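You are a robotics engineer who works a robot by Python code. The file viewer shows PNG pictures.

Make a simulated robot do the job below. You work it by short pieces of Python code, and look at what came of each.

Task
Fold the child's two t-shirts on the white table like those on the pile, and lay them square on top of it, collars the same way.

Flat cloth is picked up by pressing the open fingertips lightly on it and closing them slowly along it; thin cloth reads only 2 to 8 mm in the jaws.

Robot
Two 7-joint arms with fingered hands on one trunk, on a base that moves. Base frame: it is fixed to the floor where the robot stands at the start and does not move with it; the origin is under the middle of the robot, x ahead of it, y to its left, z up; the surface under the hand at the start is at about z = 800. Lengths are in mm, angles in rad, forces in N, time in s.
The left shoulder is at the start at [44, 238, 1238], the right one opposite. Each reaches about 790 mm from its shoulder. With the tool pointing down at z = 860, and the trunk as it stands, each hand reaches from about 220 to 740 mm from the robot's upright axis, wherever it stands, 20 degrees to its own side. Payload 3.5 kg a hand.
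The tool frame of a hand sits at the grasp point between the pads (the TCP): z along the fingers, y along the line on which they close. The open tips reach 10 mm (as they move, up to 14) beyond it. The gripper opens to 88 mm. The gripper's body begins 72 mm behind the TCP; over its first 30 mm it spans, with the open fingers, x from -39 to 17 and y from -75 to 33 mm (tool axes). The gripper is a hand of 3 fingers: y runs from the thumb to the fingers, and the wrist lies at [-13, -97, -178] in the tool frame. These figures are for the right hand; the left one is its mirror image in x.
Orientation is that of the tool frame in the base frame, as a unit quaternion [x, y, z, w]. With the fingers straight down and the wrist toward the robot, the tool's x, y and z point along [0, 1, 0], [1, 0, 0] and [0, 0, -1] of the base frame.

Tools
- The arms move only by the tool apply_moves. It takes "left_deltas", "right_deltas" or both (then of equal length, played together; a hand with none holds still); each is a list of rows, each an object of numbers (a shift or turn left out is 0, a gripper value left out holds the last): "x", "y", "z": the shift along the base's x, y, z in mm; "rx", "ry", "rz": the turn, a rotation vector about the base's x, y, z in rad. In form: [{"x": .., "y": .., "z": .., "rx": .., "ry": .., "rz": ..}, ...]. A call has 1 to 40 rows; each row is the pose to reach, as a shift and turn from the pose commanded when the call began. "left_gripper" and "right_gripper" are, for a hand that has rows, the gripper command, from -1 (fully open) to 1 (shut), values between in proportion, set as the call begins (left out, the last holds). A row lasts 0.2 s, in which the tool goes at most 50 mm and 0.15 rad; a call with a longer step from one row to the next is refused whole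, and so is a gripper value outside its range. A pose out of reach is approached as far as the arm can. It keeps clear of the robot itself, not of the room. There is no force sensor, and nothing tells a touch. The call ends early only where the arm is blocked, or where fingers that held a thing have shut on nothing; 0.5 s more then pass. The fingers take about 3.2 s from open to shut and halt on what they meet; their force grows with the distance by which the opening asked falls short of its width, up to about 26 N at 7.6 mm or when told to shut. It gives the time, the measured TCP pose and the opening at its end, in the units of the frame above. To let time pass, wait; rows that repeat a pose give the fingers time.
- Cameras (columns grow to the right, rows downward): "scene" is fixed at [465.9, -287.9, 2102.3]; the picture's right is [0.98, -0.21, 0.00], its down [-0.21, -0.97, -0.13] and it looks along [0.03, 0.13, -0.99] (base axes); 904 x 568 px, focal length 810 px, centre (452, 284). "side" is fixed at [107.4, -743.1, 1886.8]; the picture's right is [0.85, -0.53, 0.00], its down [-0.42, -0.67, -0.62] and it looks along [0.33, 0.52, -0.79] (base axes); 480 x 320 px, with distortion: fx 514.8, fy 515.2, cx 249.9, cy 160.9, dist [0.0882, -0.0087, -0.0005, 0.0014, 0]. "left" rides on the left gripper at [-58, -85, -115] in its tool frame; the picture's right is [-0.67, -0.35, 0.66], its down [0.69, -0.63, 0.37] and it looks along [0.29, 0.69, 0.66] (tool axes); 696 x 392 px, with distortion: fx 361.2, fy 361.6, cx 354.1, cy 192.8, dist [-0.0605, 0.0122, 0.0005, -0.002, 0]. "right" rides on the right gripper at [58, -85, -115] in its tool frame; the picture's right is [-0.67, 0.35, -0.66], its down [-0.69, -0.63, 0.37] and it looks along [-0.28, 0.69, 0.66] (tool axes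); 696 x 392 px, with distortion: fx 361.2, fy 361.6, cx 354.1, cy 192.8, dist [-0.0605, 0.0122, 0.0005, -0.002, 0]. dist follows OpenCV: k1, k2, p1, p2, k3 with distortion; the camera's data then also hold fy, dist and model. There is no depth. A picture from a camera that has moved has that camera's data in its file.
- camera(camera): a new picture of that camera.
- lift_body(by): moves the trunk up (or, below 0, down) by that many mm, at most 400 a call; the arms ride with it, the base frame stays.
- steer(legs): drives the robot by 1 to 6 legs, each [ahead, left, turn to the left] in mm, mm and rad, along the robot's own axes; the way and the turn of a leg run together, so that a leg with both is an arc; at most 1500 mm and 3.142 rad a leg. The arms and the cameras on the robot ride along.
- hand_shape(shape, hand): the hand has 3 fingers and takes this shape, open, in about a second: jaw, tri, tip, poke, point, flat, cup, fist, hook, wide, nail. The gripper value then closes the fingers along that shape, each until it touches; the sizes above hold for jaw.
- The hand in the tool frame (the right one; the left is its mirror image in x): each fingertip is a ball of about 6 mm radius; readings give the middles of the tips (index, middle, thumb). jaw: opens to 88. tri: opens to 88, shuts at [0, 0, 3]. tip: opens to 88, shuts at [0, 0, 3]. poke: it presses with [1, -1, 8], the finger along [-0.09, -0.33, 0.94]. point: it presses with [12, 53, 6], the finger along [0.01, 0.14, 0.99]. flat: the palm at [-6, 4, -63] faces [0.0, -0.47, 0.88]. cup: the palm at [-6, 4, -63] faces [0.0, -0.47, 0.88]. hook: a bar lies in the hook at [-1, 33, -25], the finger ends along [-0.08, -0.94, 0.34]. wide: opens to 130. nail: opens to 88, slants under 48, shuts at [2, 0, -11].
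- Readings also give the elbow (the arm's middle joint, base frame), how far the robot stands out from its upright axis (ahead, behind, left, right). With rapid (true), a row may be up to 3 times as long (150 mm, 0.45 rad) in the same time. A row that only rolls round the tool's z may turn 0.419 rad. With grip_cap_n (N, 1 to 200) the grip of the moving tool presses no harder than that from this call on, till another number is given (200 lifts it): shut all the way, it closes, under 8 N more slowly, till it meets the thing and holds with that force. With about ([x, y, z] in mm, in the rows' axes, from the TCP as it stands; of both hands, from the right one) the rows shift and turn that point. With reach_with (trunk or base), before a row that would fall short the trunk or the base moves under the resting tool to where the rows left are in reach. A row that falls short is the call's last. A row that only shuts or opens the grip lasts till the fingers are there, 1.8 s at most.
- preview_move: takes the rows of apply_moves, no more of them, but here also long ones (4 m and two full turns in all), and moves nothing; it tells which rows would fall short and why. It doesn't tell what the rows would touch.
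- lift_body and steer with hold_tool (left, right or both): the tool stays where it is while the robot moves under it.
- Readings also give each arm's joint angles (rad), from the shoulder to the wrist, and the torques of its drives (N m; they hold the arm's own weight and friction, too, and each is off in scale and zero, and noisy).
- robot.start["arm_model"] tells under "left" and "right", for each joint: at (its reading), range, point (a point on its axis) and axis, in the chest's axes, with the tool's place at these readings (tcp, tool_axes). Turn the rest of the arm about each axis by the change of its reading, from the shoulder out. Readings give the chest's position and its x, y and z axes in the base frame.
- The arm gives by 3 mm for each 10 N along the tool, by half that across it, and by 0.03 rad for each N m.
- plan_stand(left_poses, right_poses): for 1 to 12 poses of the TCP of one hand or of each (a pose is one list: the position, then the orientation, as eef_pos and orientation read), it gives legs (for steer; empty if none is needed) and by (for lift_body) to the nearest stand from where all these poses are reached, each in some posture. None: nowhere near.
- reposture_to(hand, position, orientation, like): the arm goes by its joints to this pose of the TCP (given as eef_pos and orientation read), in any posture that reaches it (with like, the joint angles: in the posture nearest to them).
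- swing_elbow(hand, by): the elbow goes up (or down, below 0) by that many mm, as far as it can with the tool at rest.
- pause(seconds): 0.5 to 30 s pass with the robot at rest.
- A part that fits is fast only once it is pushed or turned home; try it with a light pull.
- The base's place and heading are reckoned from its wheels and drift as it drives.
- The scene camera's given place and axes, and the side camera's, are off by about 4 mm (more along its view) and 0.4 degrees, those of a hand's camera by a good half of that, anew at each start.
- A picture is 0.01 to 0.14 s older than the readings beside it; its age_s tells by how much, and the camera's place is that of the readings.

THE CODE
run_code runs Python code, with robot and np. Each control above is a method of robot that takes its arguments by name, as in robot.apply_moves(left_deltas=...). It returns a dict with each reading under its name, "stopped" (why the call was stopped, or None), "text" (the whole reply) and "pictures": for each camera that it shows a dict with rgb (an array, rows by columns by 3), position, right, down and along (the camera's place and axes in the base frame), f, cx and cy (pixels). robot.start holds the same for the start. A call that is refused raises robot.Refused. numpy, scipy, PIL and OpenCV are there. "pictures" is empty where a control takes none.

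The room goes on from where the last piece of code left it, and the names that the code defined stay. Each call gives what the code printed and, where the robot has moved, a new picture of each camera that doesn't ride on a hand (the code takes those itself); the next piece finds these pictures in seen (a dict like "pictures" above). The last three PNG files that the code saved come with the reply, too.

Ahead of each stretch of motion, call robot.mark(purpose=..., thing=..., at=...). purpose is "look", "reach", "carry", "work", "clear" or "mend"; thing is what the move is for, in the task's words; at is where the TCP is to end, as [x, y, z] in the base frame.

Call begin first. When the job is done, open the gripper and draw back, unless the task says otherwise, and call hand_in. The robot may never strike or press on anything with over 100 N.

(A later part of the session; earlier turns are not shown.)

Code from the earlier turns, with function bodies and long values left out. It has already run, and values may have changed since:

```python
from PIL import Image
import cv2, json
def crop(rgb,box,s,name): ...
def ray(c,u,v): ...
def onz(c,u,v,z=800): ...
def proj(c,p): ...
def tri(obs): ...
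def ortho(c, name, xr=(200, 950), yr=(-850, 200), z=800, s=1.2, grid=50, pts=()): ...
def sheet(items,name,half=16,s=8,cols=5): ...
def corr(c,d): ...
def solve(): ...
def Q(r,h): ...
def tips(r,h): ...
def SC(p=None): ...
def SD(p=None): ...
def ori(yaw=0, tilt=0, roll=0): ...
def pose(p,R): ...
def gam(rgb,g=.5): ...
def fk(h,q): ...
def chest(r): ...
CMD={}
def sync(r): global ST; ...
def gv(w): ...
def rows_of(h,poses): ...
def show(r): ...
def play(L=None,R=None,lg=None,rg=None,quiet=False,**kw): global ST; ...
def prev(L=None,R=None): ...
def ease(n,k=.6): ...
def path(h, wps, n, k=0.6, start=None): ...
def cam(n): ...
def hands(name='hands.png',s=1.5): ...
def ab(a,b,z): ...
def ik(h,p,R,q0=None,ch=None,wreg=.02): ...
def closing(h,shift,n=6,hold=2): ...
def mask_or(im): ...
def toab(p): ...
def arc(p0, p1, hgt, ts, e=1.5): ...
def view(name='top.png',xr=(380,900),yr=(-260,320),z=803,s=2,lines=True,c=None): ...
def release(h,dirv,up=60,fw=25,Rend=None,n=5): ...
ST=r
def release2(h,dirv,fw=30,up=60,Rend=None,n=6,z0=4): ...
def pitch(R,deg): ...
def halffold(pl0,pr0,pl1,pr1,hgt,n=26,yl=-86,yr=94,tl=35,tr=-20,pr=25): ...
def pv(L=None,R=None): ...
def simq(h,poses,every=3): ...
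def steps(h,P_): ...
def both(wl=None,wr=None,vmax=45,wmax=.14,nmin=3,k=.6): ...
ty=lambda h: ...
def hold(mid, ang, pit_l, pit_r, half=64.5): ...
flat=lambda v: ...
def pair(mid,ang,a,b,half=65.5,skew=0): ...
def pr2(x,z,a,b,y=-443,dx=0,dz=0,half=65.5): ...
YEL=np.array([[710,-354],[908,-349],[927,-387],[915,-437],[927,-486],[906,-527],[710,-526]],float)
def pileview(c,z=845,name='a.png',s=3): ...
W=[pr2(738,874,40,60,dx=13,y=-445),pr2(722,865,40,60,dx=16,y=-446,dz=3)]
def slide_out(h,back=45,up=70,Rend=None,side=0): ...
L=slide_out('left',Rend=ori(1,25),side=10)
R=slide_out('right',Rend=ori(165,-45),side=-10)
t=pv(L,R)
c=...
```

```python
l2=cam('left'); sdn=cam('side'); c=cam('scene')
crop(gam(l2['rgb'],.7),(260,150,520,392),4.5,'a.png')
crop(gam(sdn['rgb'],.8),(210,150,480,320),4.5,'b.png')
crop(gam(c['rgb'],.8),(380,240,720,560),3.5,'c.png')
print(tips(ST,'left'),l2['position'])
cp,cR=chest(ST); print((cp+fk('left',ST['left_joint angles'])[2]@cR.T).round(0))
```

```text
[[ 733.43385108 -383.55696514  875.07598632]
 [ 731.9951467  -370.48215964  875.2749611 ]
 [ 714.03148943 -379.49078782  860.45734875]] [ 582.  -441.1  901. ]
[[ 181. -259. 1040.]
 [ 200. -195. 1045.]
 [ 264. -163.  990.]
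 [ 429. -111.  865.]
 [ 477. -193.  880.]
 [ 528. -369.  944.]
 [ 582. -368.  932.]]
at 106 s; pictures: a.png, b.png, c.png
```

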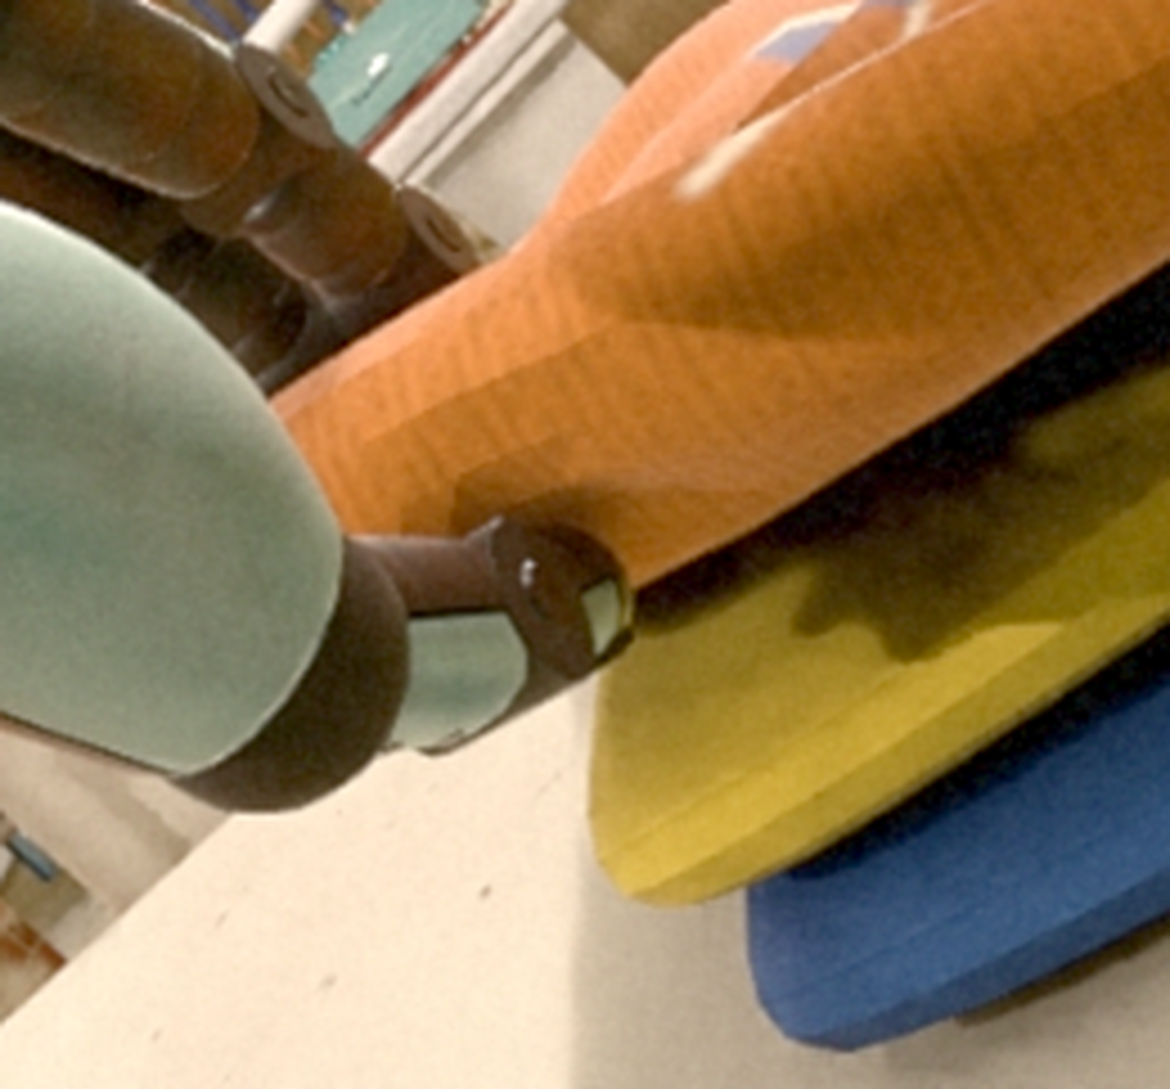

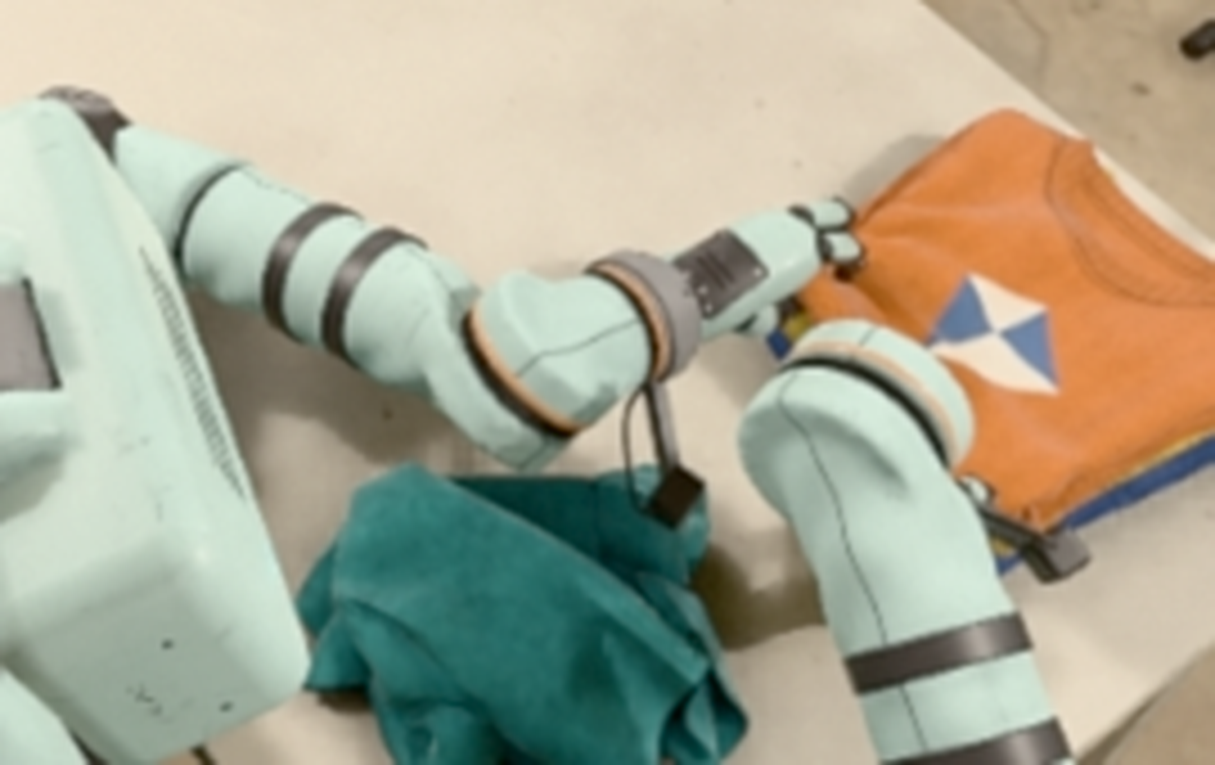

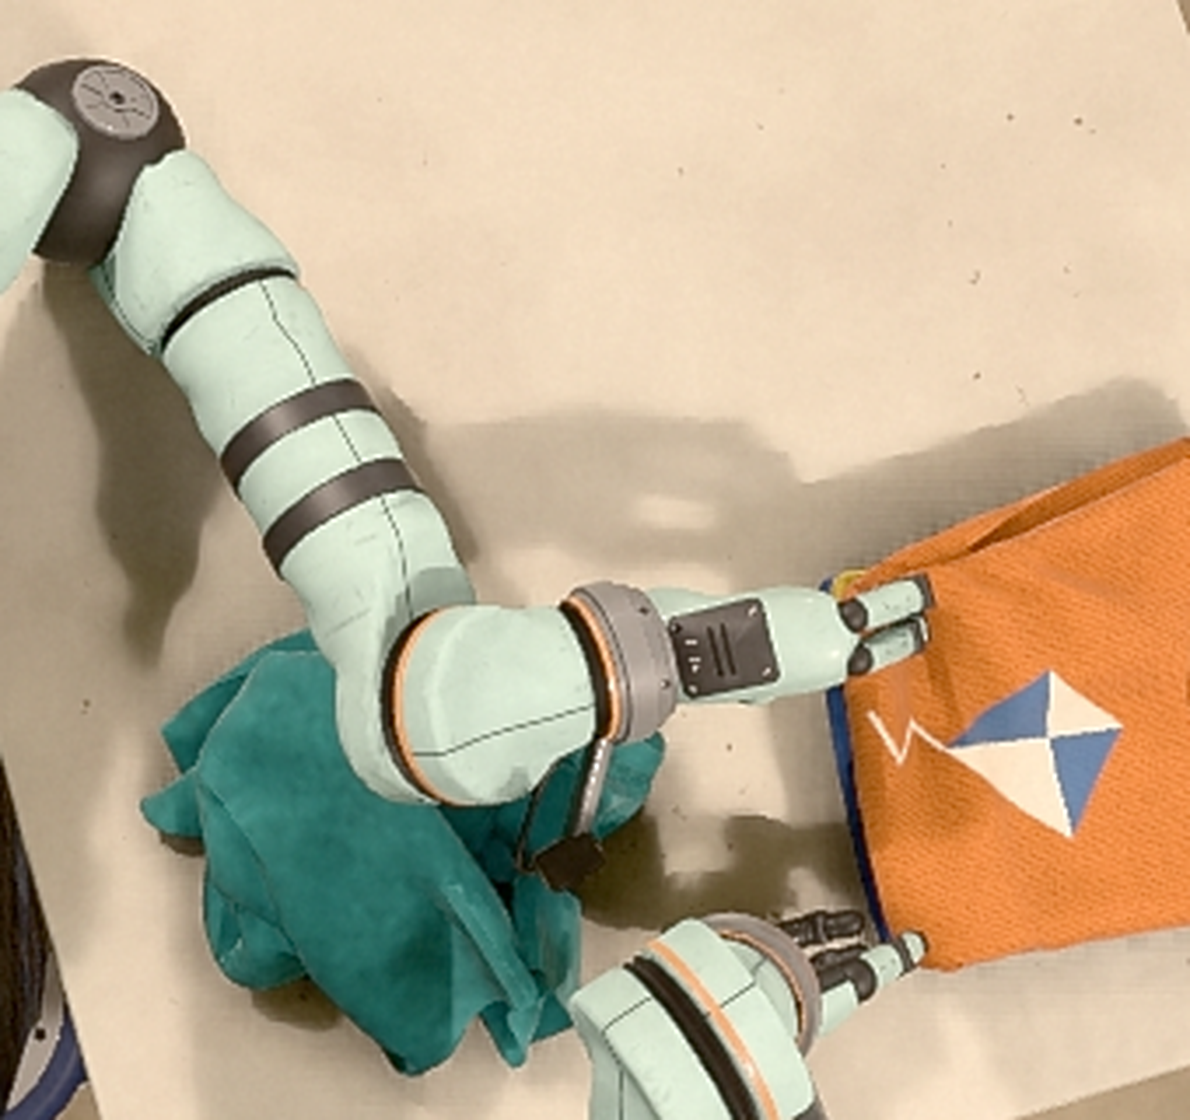

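```python
robot.mark(purpose='mend',thing='left elbow, too low over the table',at=[float(v) for v in CMD['left'][0]])
r=robot.swing_elbow(hand='left',by=90); sync(r); show(r); print(r['left_joint angles'],r['left_fingertips'])
def slide_out(h,back=45,up=70,Rend=None,side=0,hold=2):
    p,R_=CMD[h]; rows=[(p+[0,0,1.5],R_)]*hold+[(p+[-3,0,2],R_)]
    return rows+path(h,[(p+[-back*.7,side*.3,5],R_),(p+[-back-15,side,up],Rend or R_)],8,start=rows[-1])
L=slide_out('left',Rend=ori(1,22),side=10,back=45,up=75); R=path('right',[(CMD['right'][0]+[-25,-5,20],CMD['right'][1]),(CMD['right'][0]+[-40,-15,85],ori(150,-35))],len(L))
print(pv(L,R),steps('right',R)); simq('left',L,3)
```

```text
t 107.2 stopped None
  left [720.2, -378.9, 868.7] err [0. 0. 0.] rot 0.0 w 14.8 elbow [468.0, -89.0, 954.0] tipz [875.8 875.4 860.4]
  right [688.3, -513.3, 864.2] err [0. 0. 0.] rot 0.0 w 24.2 elbow [472.0, -757.0, 959.0] tipz [848.1 848.  880. ]
[1.346, 0.724, -1.199, 1.929, 0.44, -1.787, 2.108] [[-4.5, 15.0, 3.4], [8.5, 13.8, 3.0], [0.2, -10.9, 1.6]]
every row is in reach (np.float64(16.852211327993025), 0.09719577378378338)
left 2 [ 1.34  0.72 -1.2   1.93  0.44 -1.79  2.11] 0.0 [470. -89. 953.]
left 5 [ 1.3   0.73 -1.14  2.07  0.54 -1.94  2.12] 0.0 [463. -81. 944.]
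left 8 [ 1.36  0.75 -0.95  2.13  0.98 -2.12  2.08] 0.0 [472. -82. 966.]
left 10 [ 1.42  0.75 -0.88  2.11  1.19 -2.19  2.08] 0.0 [479. -86. 985.]
at 107 s; pictures: scene, side
```

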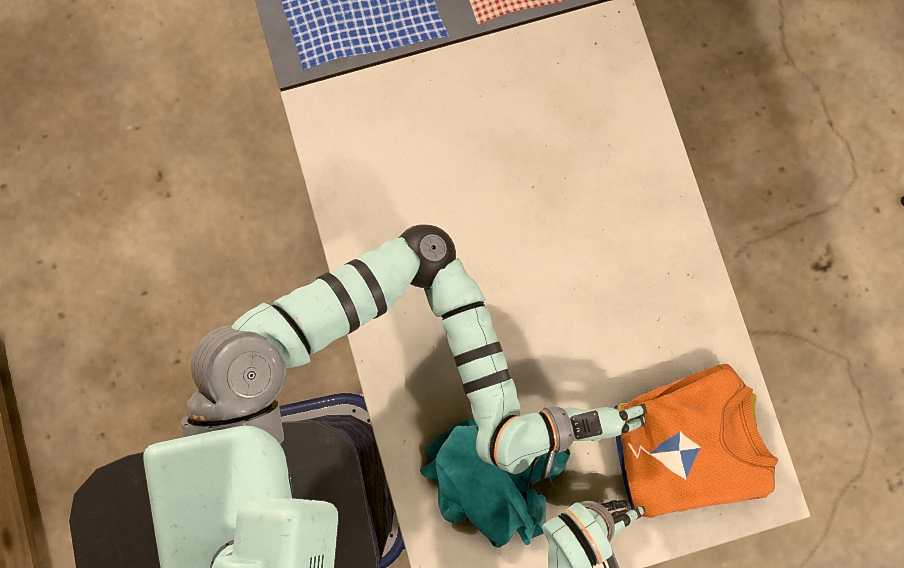

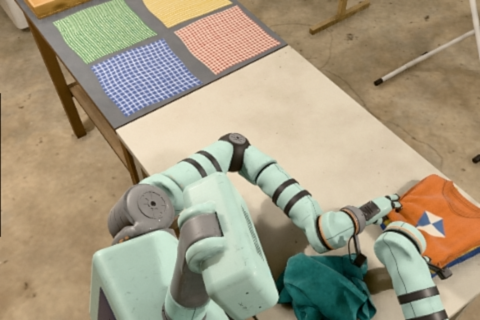

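```python
p,R_=CMD['left']
robot.mark(purpose='clear',thing='orange t-shirt on the pile',at=[660,-370,940])
L=[(p+[0,0,1],R_),(p+[0,0,2],R_),(p+[-2,0,3],R_),(p+[-7,0,4],R_),(p+[-15,0,5],R_),(p+[-25,1,6],R_),(p+[-33,2,8],R_)]
r=play(L,None,lg=gv(38)); print(r['left_fingertips']); l2,r2=hands(); c=cam('scene'); pileview(c,z=850)
```

```text
t 109.2 stopped None
  left [687.0, -376.9, 876.5] err [-0.2  0.  -0.2] rot 0.003 w 38.0 elbow [462.0, -82.0, 944.0] tipz [890.2 890.2 858.4]
  right [688.5, -513.2, 864.1] err [ 0.2  0.1 -0.1] rot 0.003 w 24.2 elbow [473.0, -757.0, 959.0] tipz [848.  847.9 879.9]
[[-4.8, 24.8, 3.0], [9.6, 24.8, 3.1], [0.4, -25.3, 2.3]]
at 109 s; pictures: scene, side, hands.png, a.png
```

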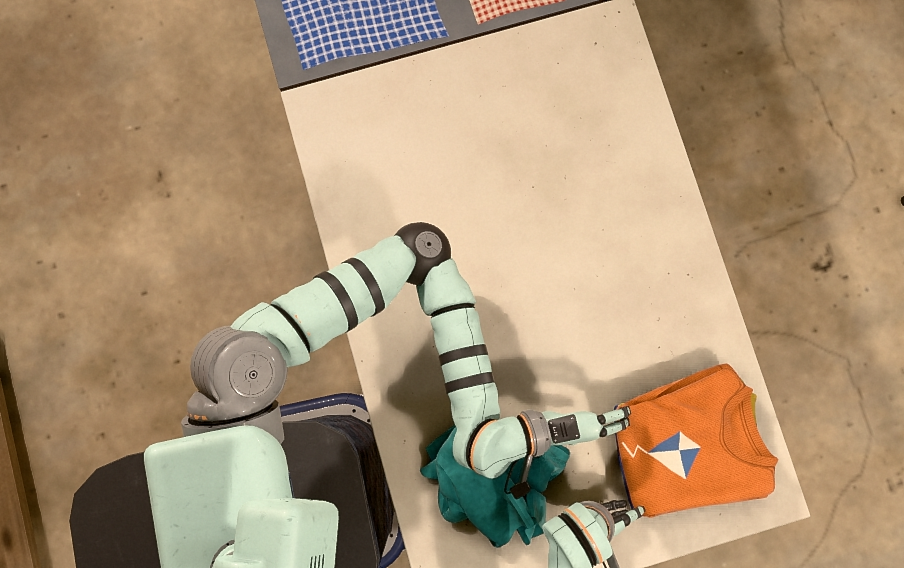

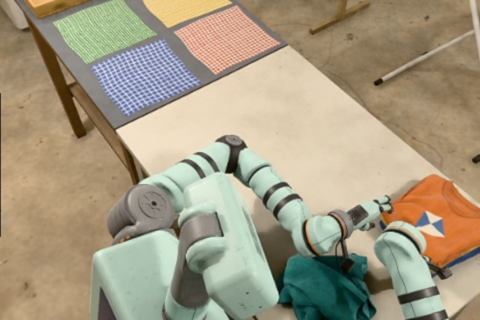

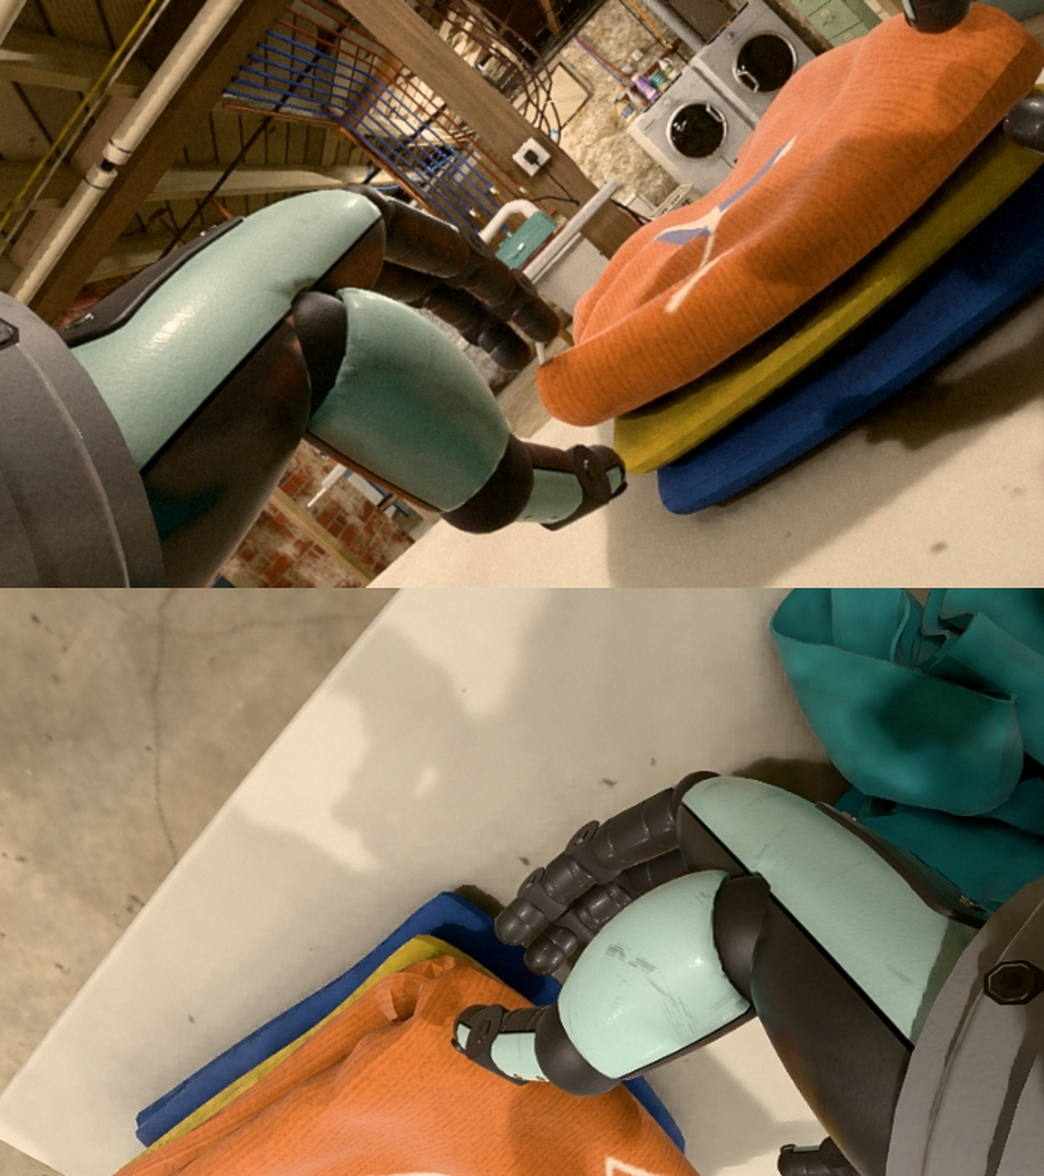

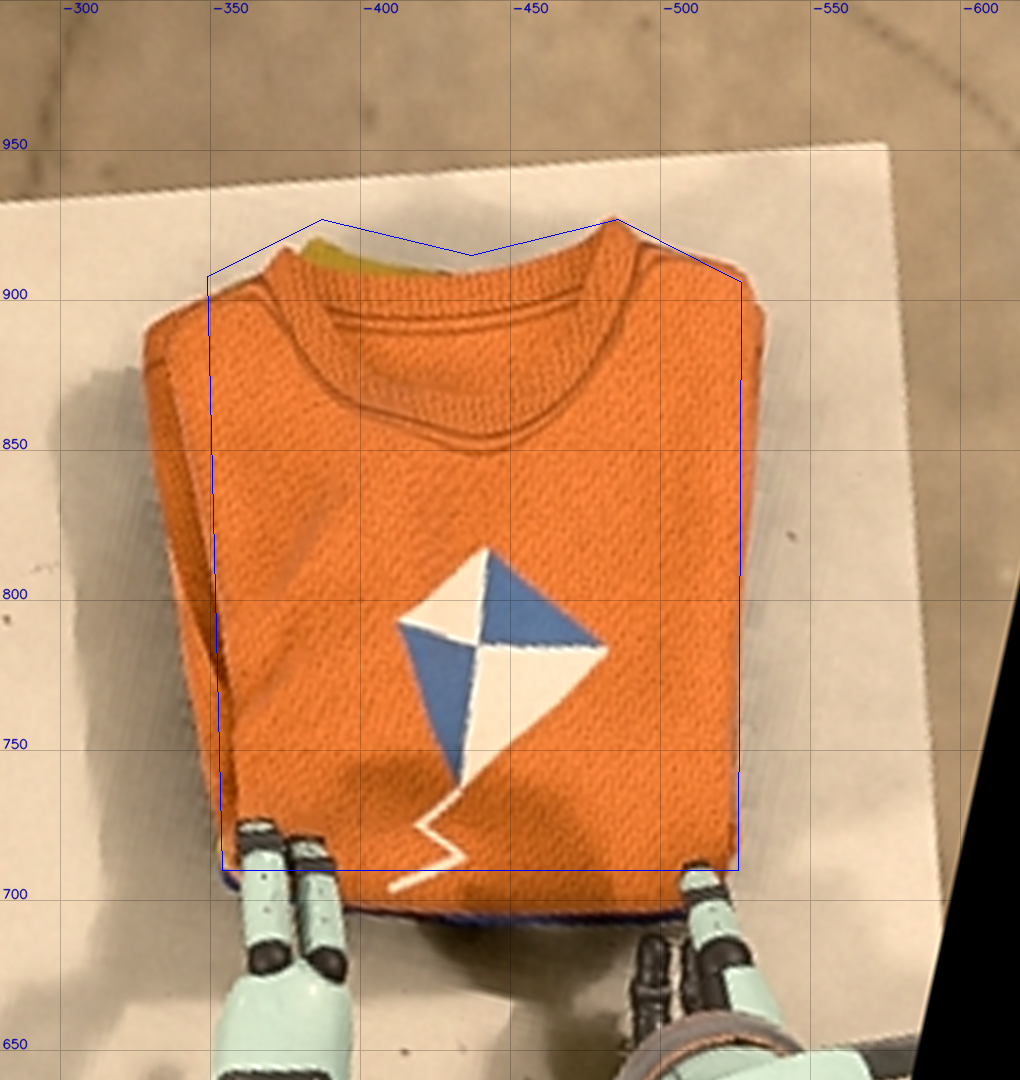

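```python
RLs,RRs=ori(-28,25),ori(28,25)
wl=[(np.array([690,-345,915.]),ori(-8,32)),(np.array([790,-300,900.]),ori(-20,28)),(np.array([862,-303,846.]),RLs)]
wr=[(np.array([672,-525,895.]),ori(170,-52)),(np.array([700,-560,935.]),ori(120,-20)),(np.array([790,-572,915.]),ori(60,15)),(np.array([862,-566,846.]),RRs)]
L,R=both(wl,wr,k=.4)
t=pv(L+[(np.array([862,-353,846.]),RLs)],R+[(np.array([862,-533,846.]),RRs)]); print(len(L),t); simq('left',L,6); simq('right',R,4)
```

```text
27 every row is in reach
left 5 [ 1.38  0.92 -1.1   2.13  0.68 -1.7   1.97] 0.0 [458. -41. 992.]
left 11 [ 1.41  1.08 -1.1   2.02  0.7  -1.24  1.68] 0.0 [ 438.   -6. 1020.]
left 17 [ 1.49  1.05 -1.2   1.64  0.79 -0.75  1.25] 0.0 [ 450.  -19. 1033.]
left 23 [ 1.59  0.93 -1.37  1.29  1.02 -0.43  0.87] 0.0 [ 473.  -56. 1036.]
left 26 [ 1.64  0.86 -1.5   1.14  1.24 -0.29  0.63] 0.0 [ 483.  -77. 1039.]
right 3 [ 1.57  0.7  -0.94  1.67  2.05 -2.25 -0.89] 0.0 [ 489. -755. 1020.]
right 7 [ 1.68  0.72 -0.96  1.4   2.31 -2.22 -0.7 ] 0.0 [ 492. -752. 1054.]
right 11 [ 1.73  0.7  -0.96  1.06  2.49 -2.16 -0.54] 0.0 [ 495. -742. 1066.]
right 15 [ 1.6   0.79 -0.82  1.06  2.32 -1.76 -0.46] 0.0 [ 483. -777. 1039.]
right 19 [ 1.46  0.82 -0.73  1.09  2.12 -1.32 -0.35] 0.0 [ 470. -798. 1009.]
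right 23 [ 1.37  0.8  -0.79  1.17  1.66 -0.85 -0.05] 0.0 [ 463. -801.  981.]
right 26 [ 1.33  0.71 -0.81  1.1   1.23 -0.65  0.27] 0.0 [ 466. -779.  958.]
at 109 s; pictures: scene, side
```

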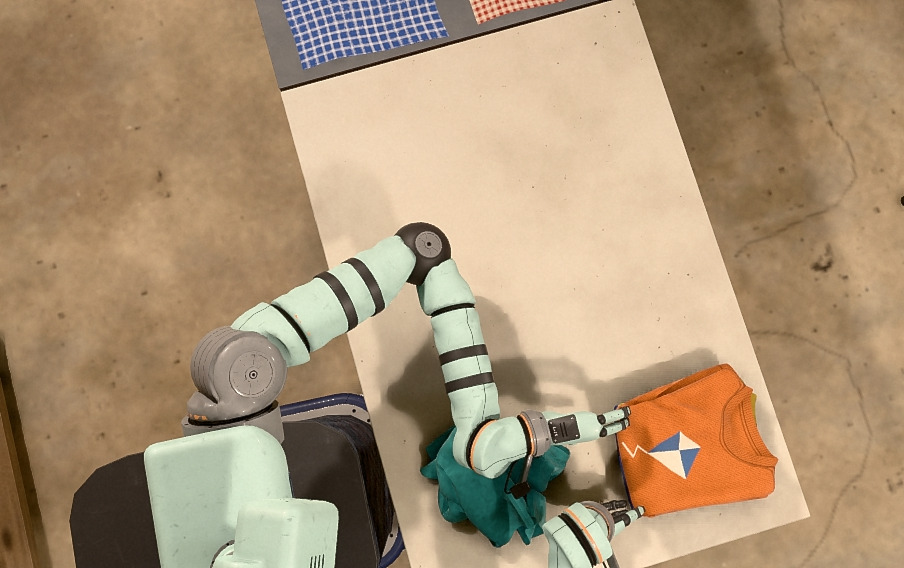

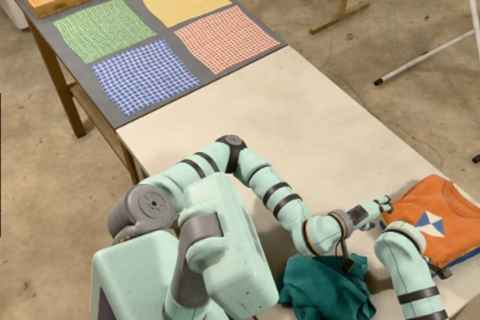

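```python
robot.mark(purpose='reach',thing='orange t-shirt on the pile, flared sides',at=[862,-303,846])
r=play(L,R,lg=gv(3),rg=gv(3)); l2,r2=hands(); c=cam('scene'); pileview(c,z=850)
```

```text
t 115.7 stopped None
  left [862.8, -303.4, 845.3] err [ 0.8 -0.4 -0.7] rot 0.009 w 2.6 elbow [481.0, -75.0, 1043.0] tipz [846.  845.9 839.3]
  right [863.1, -566.1, 845.8] err [ 1.1 -0.1 -0.2] rot 0.006 w 3.9 elbow [464.0, -784.0, 962.0] tipz [846.3 845.9 840.7]
at 116 s; pictures: scene, side, hands.png, a.png
```

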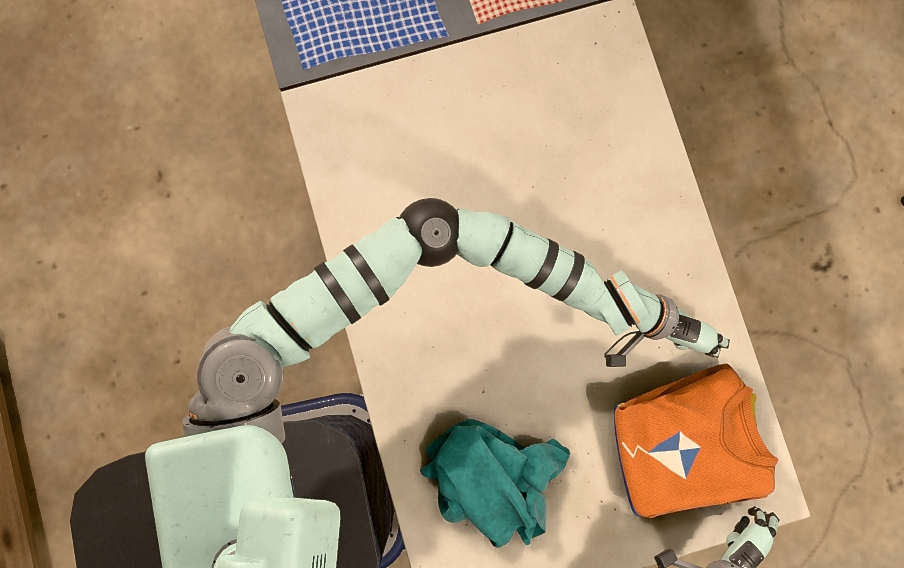

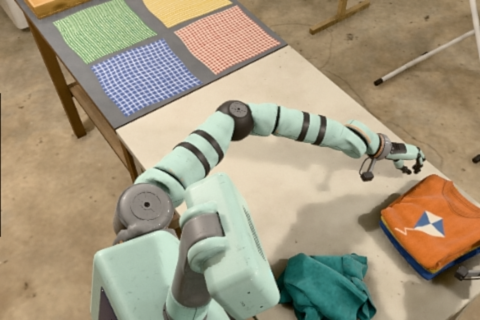

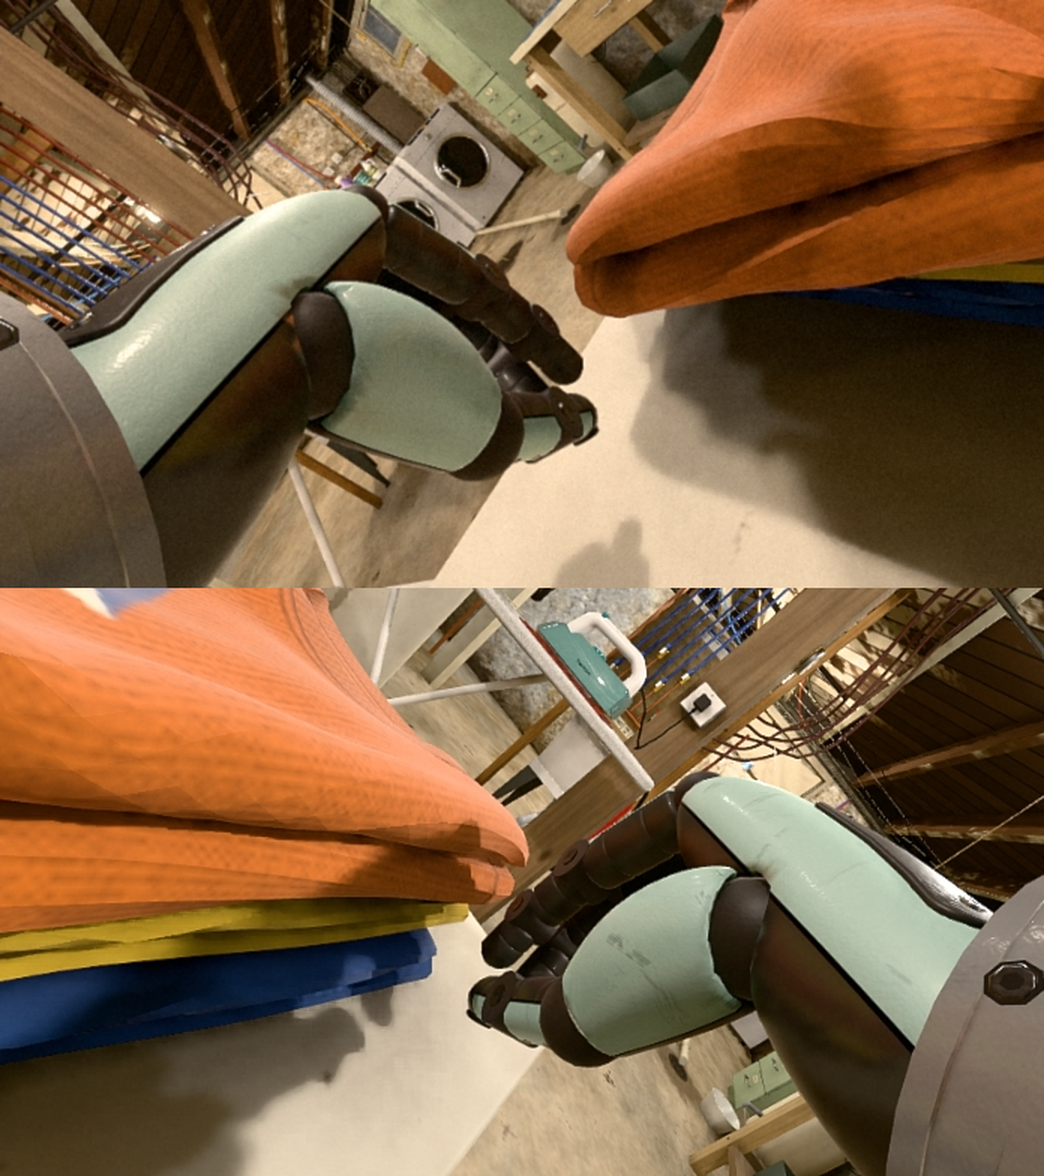

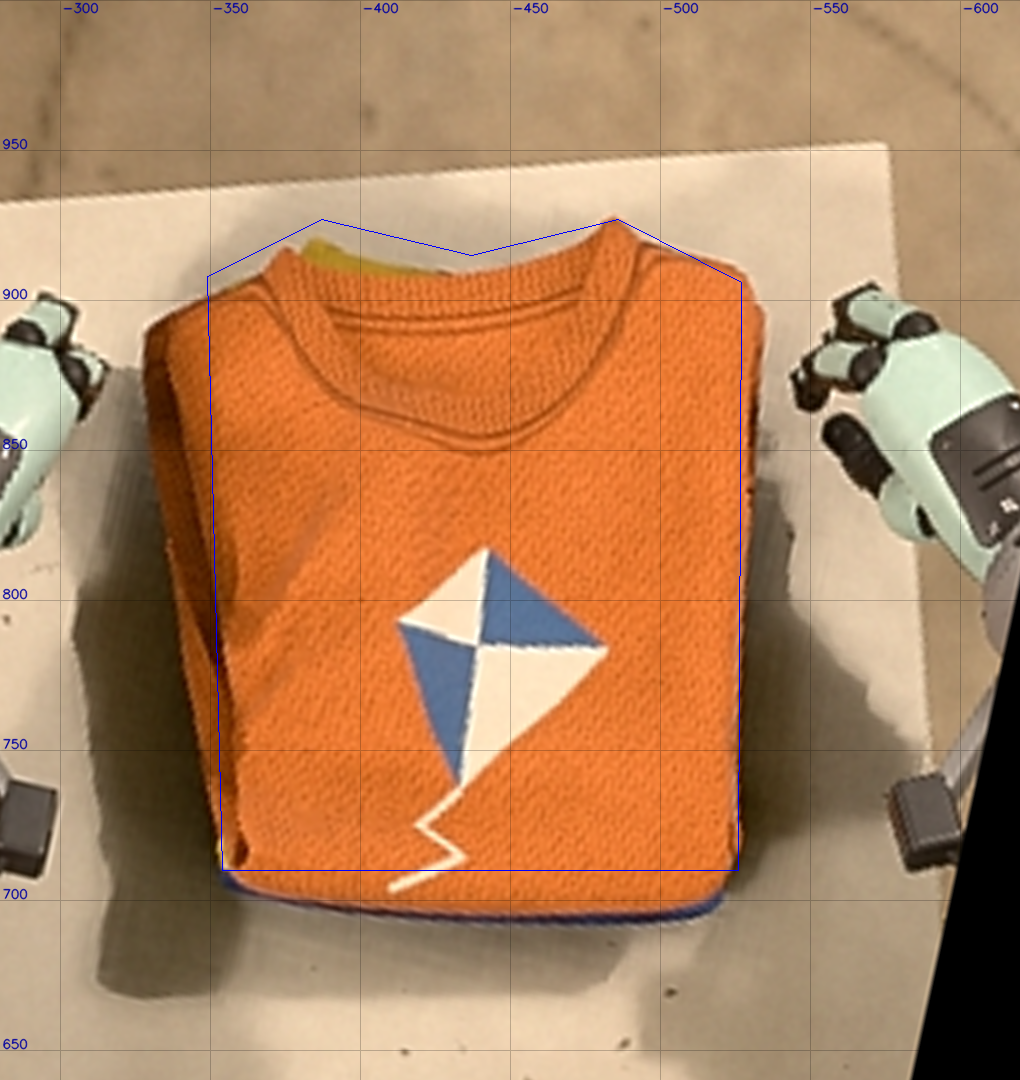

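```python
def vz(cm,u,v,xy):
    o,d=ray(cm,u,v); t=((np.array(xy)-o[:2])@d[:2])/(d[:2]@d[:2]); return (o+t*d).round(1)
print(vz(l2,567/1.5,255/1.5,(886,-333)),vz(l2,600/1.5,315/1.5,(884,-333)),vz(r2,527/1.5,850/1.5-392,(900,-536)),vz(r2,505/1.5,900/1.5-392,(895,-536)),vz(r2,468/1.5,912/1.5-392,(904,-531)))
robot.mark(purpose='work',thing='orange t-shirt: square its sides on the pile',at=[864,-354,845])
L,R=both([(np.array([864,-354,845.]),RLs)],[(np.array([864,-532,845.]),RRs)],vmax=9)
r=play(L,R); l2,r2=hands(); c=cam('scene'); pileview(c,z=850)
```

```text
[ 883.4 -342.2  858.5] [ 883.7 -334.1  836.7] [ 899. -532.  861.] [ 896.  -541.3  844.9] [ 904.7 -534.4  826.4]
t 117.8 stopped None
  left [863.9, -349.8, 845.0] err [-0.1  4.2  0. ] rot 0.012 w 1.6 elbow [491.0, -104.0, 1030.0] tipz [844.3 845.7 837.7]
  right [864.5, -533.9, 846.9] err [ 0.5 -1.9  1.9] rot 0.006 w 3.4 elbow [473.0, -763.0, 961.0] tipz [847.4 847.  840.4]
at 119 s; pictures: scene, side, hands.png, a.png
```

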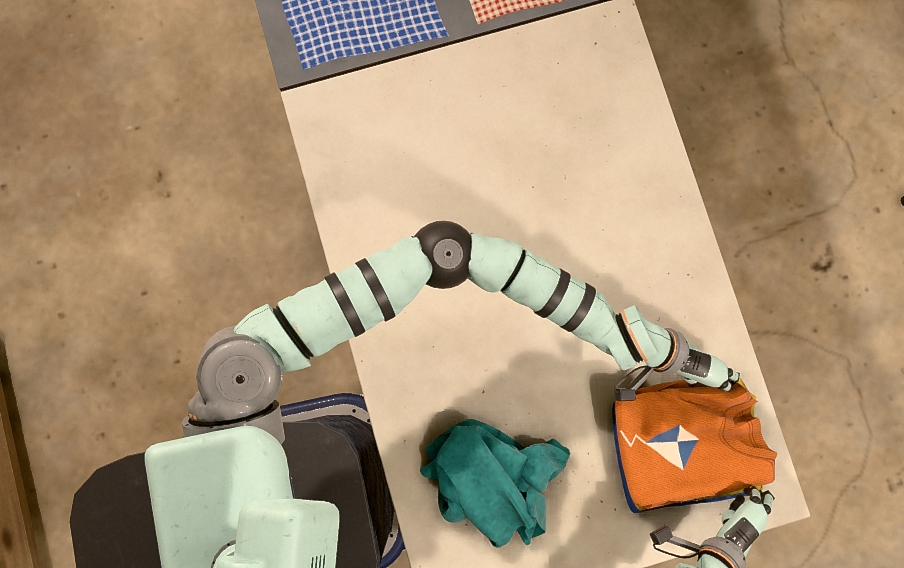

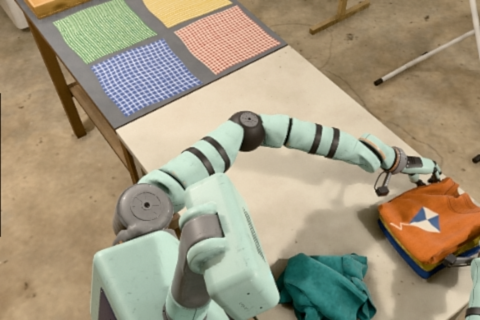

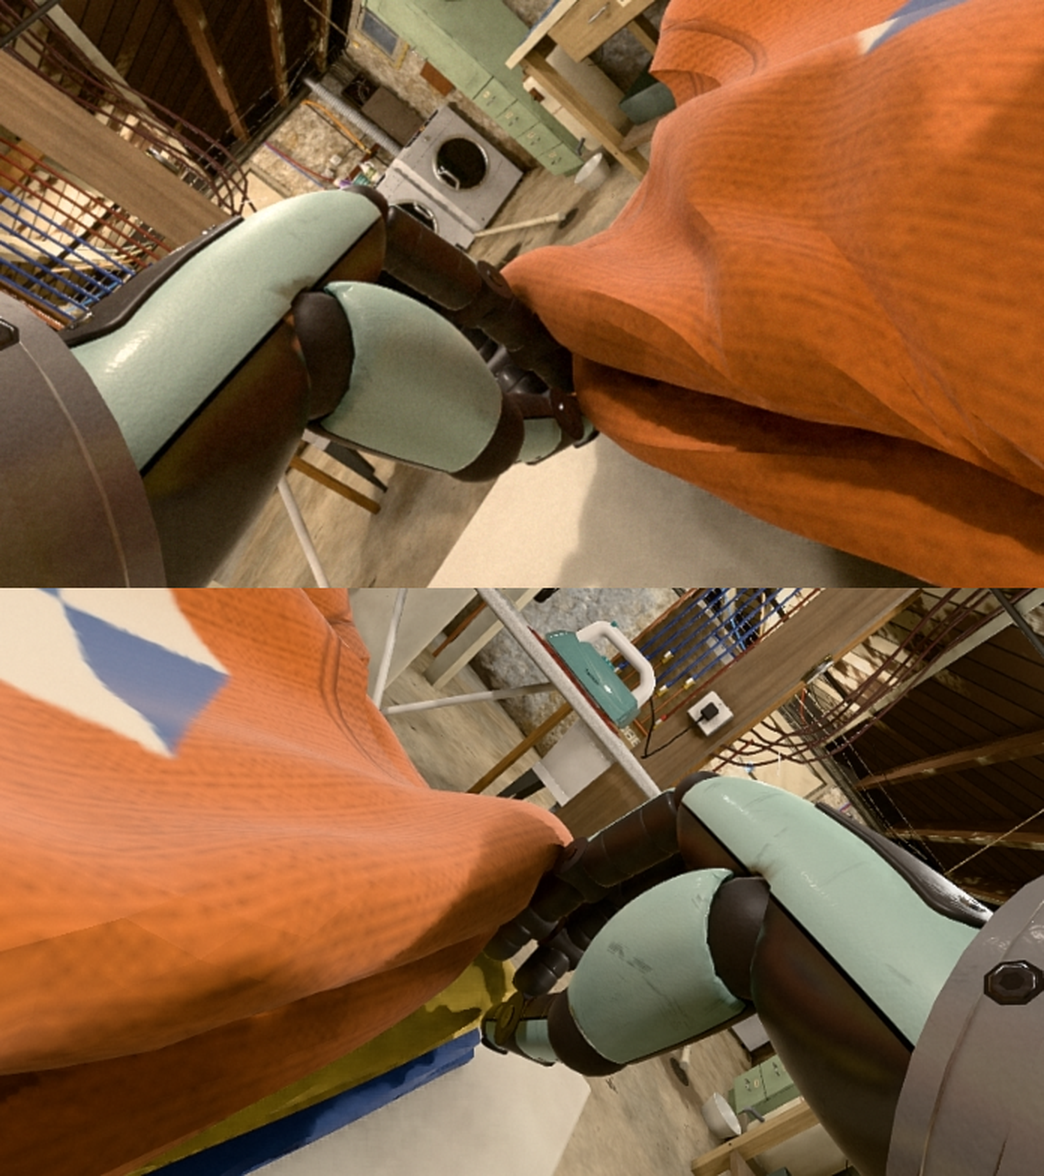

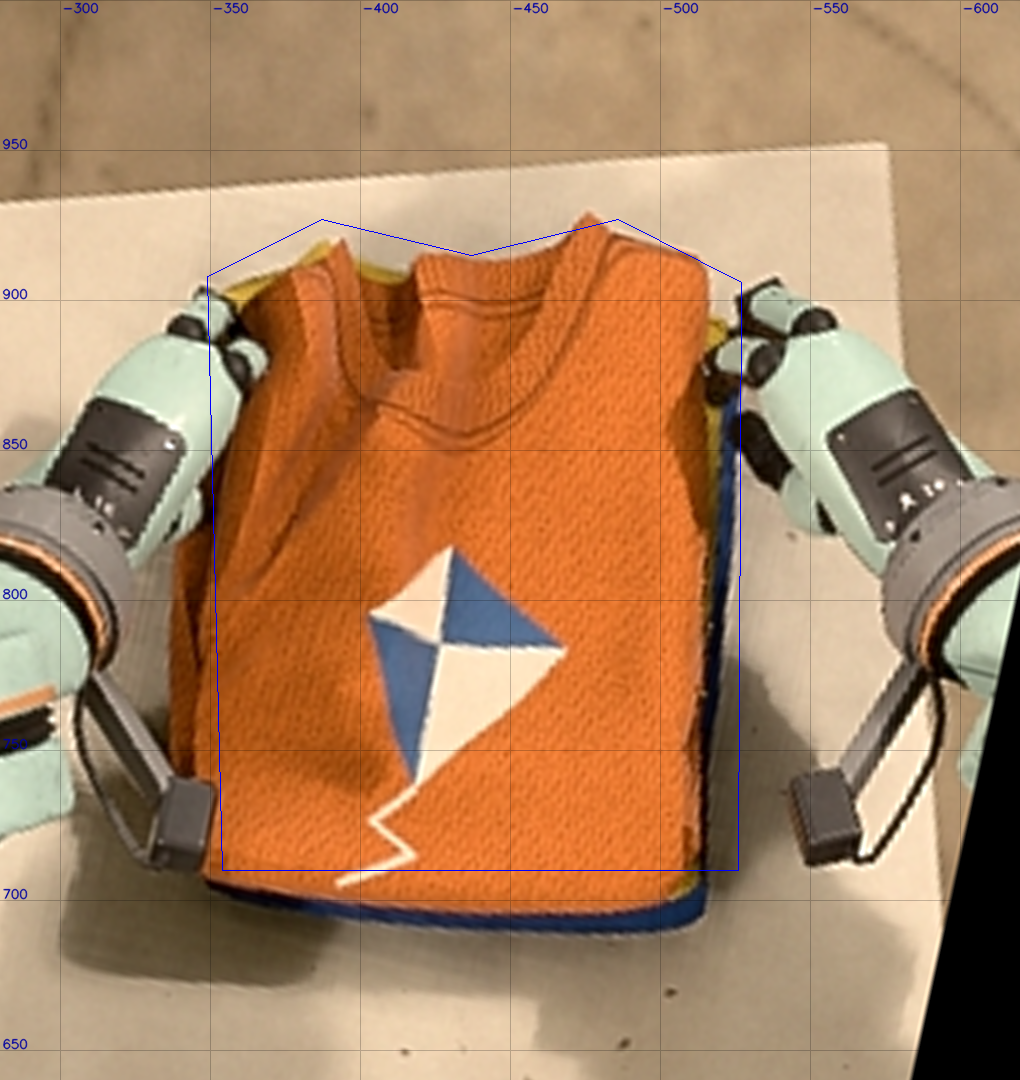

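```python
robot.mark(purpose='clear',thing='orange t-shirt on the pile',at=[770,-290,950])
L,R=both([(np.array([862,-322,849.]),RLs),(np.array([835,-290,895.]),ori(-25,22)),(np.array([770,-275,950.]),ori(-20,12))],[(np.array([862,-560,849.]),RRs),(np.array([835,-590,895.]),ori(25,22)),(np.array([760,-600,950.]),ori(20,12))],vmax=25)
r=play(L,R); l2,r2=hands(); c=cam('scene'); pileview(c,z=850)
```

```text
t 122.4 stopped None
  left [770.3, -275.6, 949.0] err [ 0.3 -0.6 -1. ] rot 0.006 w 2.6 elbow [438.0, -21.0, 1129.0] tipz [947.7 947.7 944.3]
  right [760.5, -599.9, 949.8] err [ 0.5  0.1 -0.2] rot 0.006 w 3.9 elbow [438.0, -852.0, 1034.0] tipz [948.1 948.  945.9]
at 122 s; pictures: scene, side, hands.png, a.png
```

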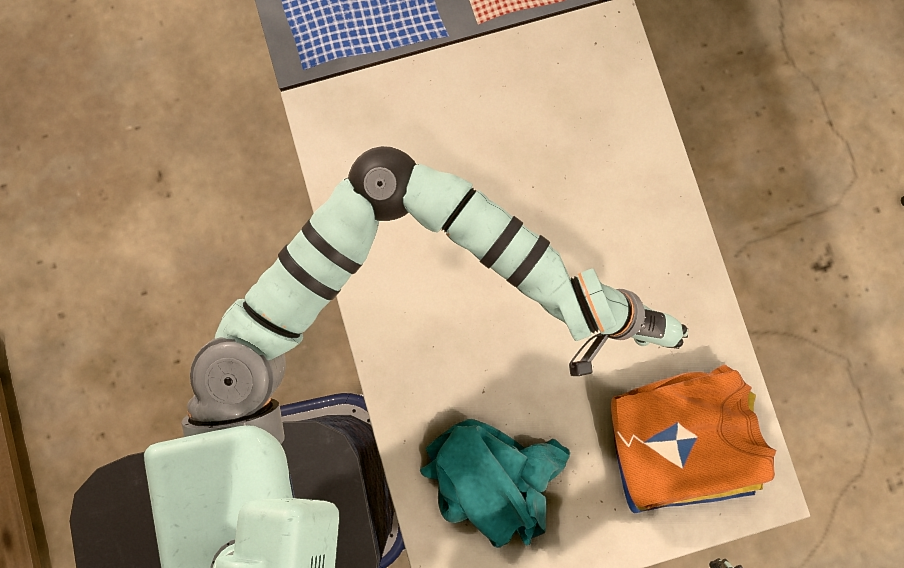

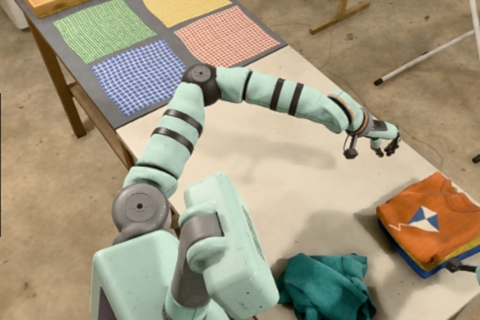

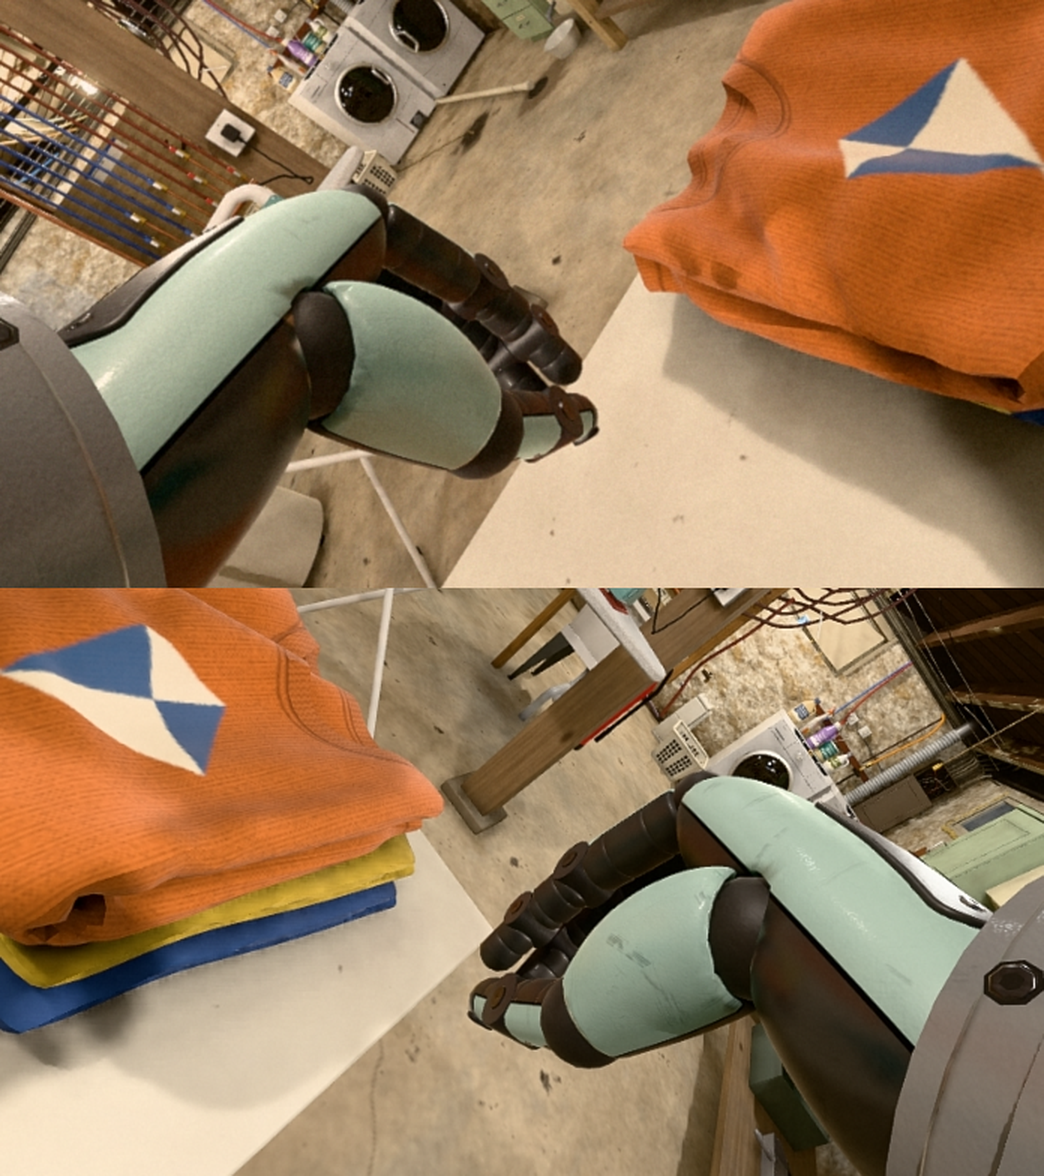

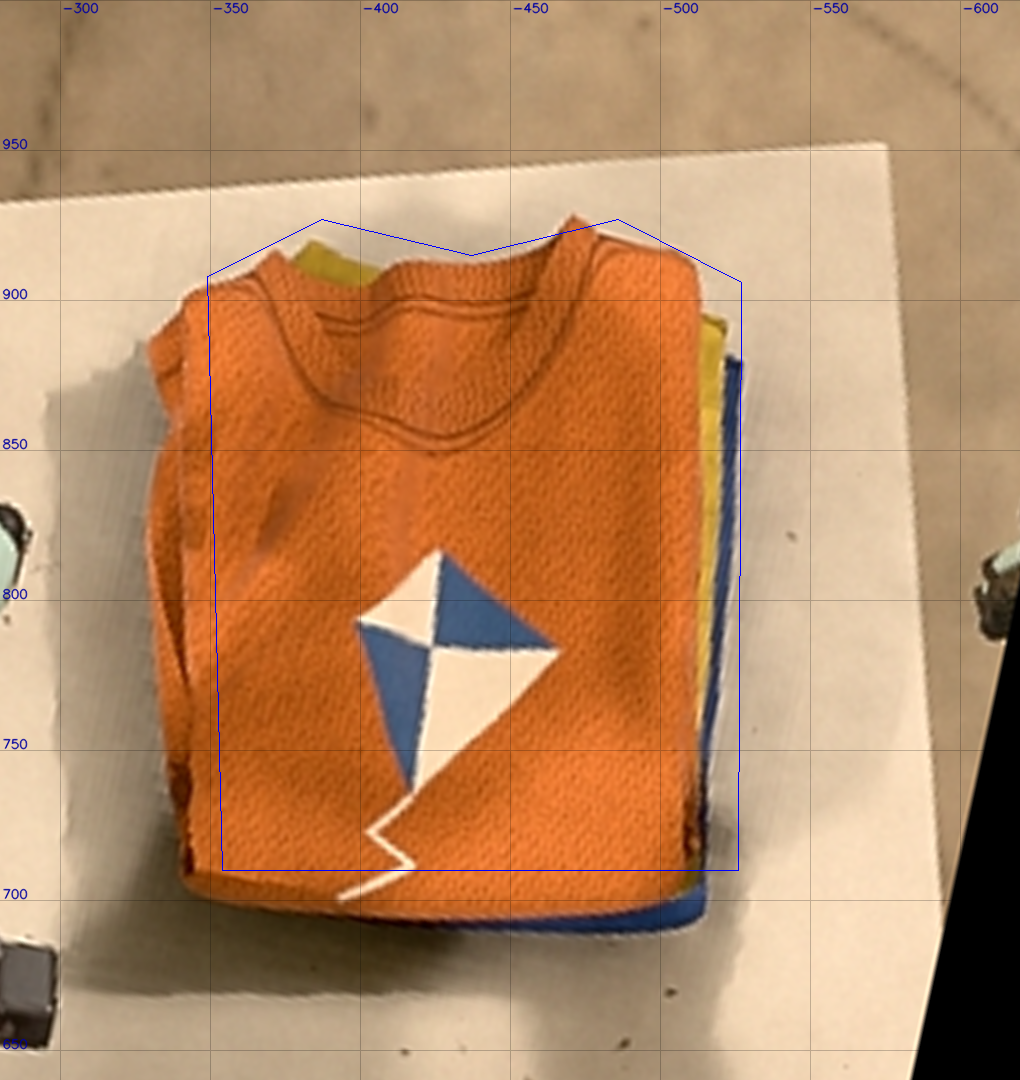

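```python
def avg(n,k=4):
    cs=[cam(n) for _ in range(k)]; c=dict(cs[0]); c['rgb']=np.mean([x['rgb'] for x in cs],0).astype(np.uint8); return c
def enh(rgb,clip=3.0):
    lab=cv2.cvtColor(np.ascontiguousarray(rgb),cv2.COLOR_RGB2LAB); lab[...,0]=cv2.createCLAHE(clip,(4,4)).apply(lab[...,0]); return cv2.cvtColor(lab,cv2.COLOR_LAB2RGB)
def zoom(c,box,s,name,clip=2.5):
    im=np.array(Image.fromarray(c['rgb']).crop(box)); im=cv2.resize(im,None,fx=s,fy=s,interpolation=cv2.INTER_CUBIC); im=enh(gam(im,.75),clip); Image.fromarray(im).save(name)
c=avg('scene'); sdn=avg('side')
zoom(c,(410,405,580,560),7,'a.png'); zoom(sdn,(265,240,390,320),9,'b.png')
tr=np.array(Image.open('teal_r.png')); zoom({'rgb':tr},(460,0,696,140),5,'c.png')
print(ST['clock'])
```

```text
122.4
at 122 s; pictures: a.png, b.png, c.png
```

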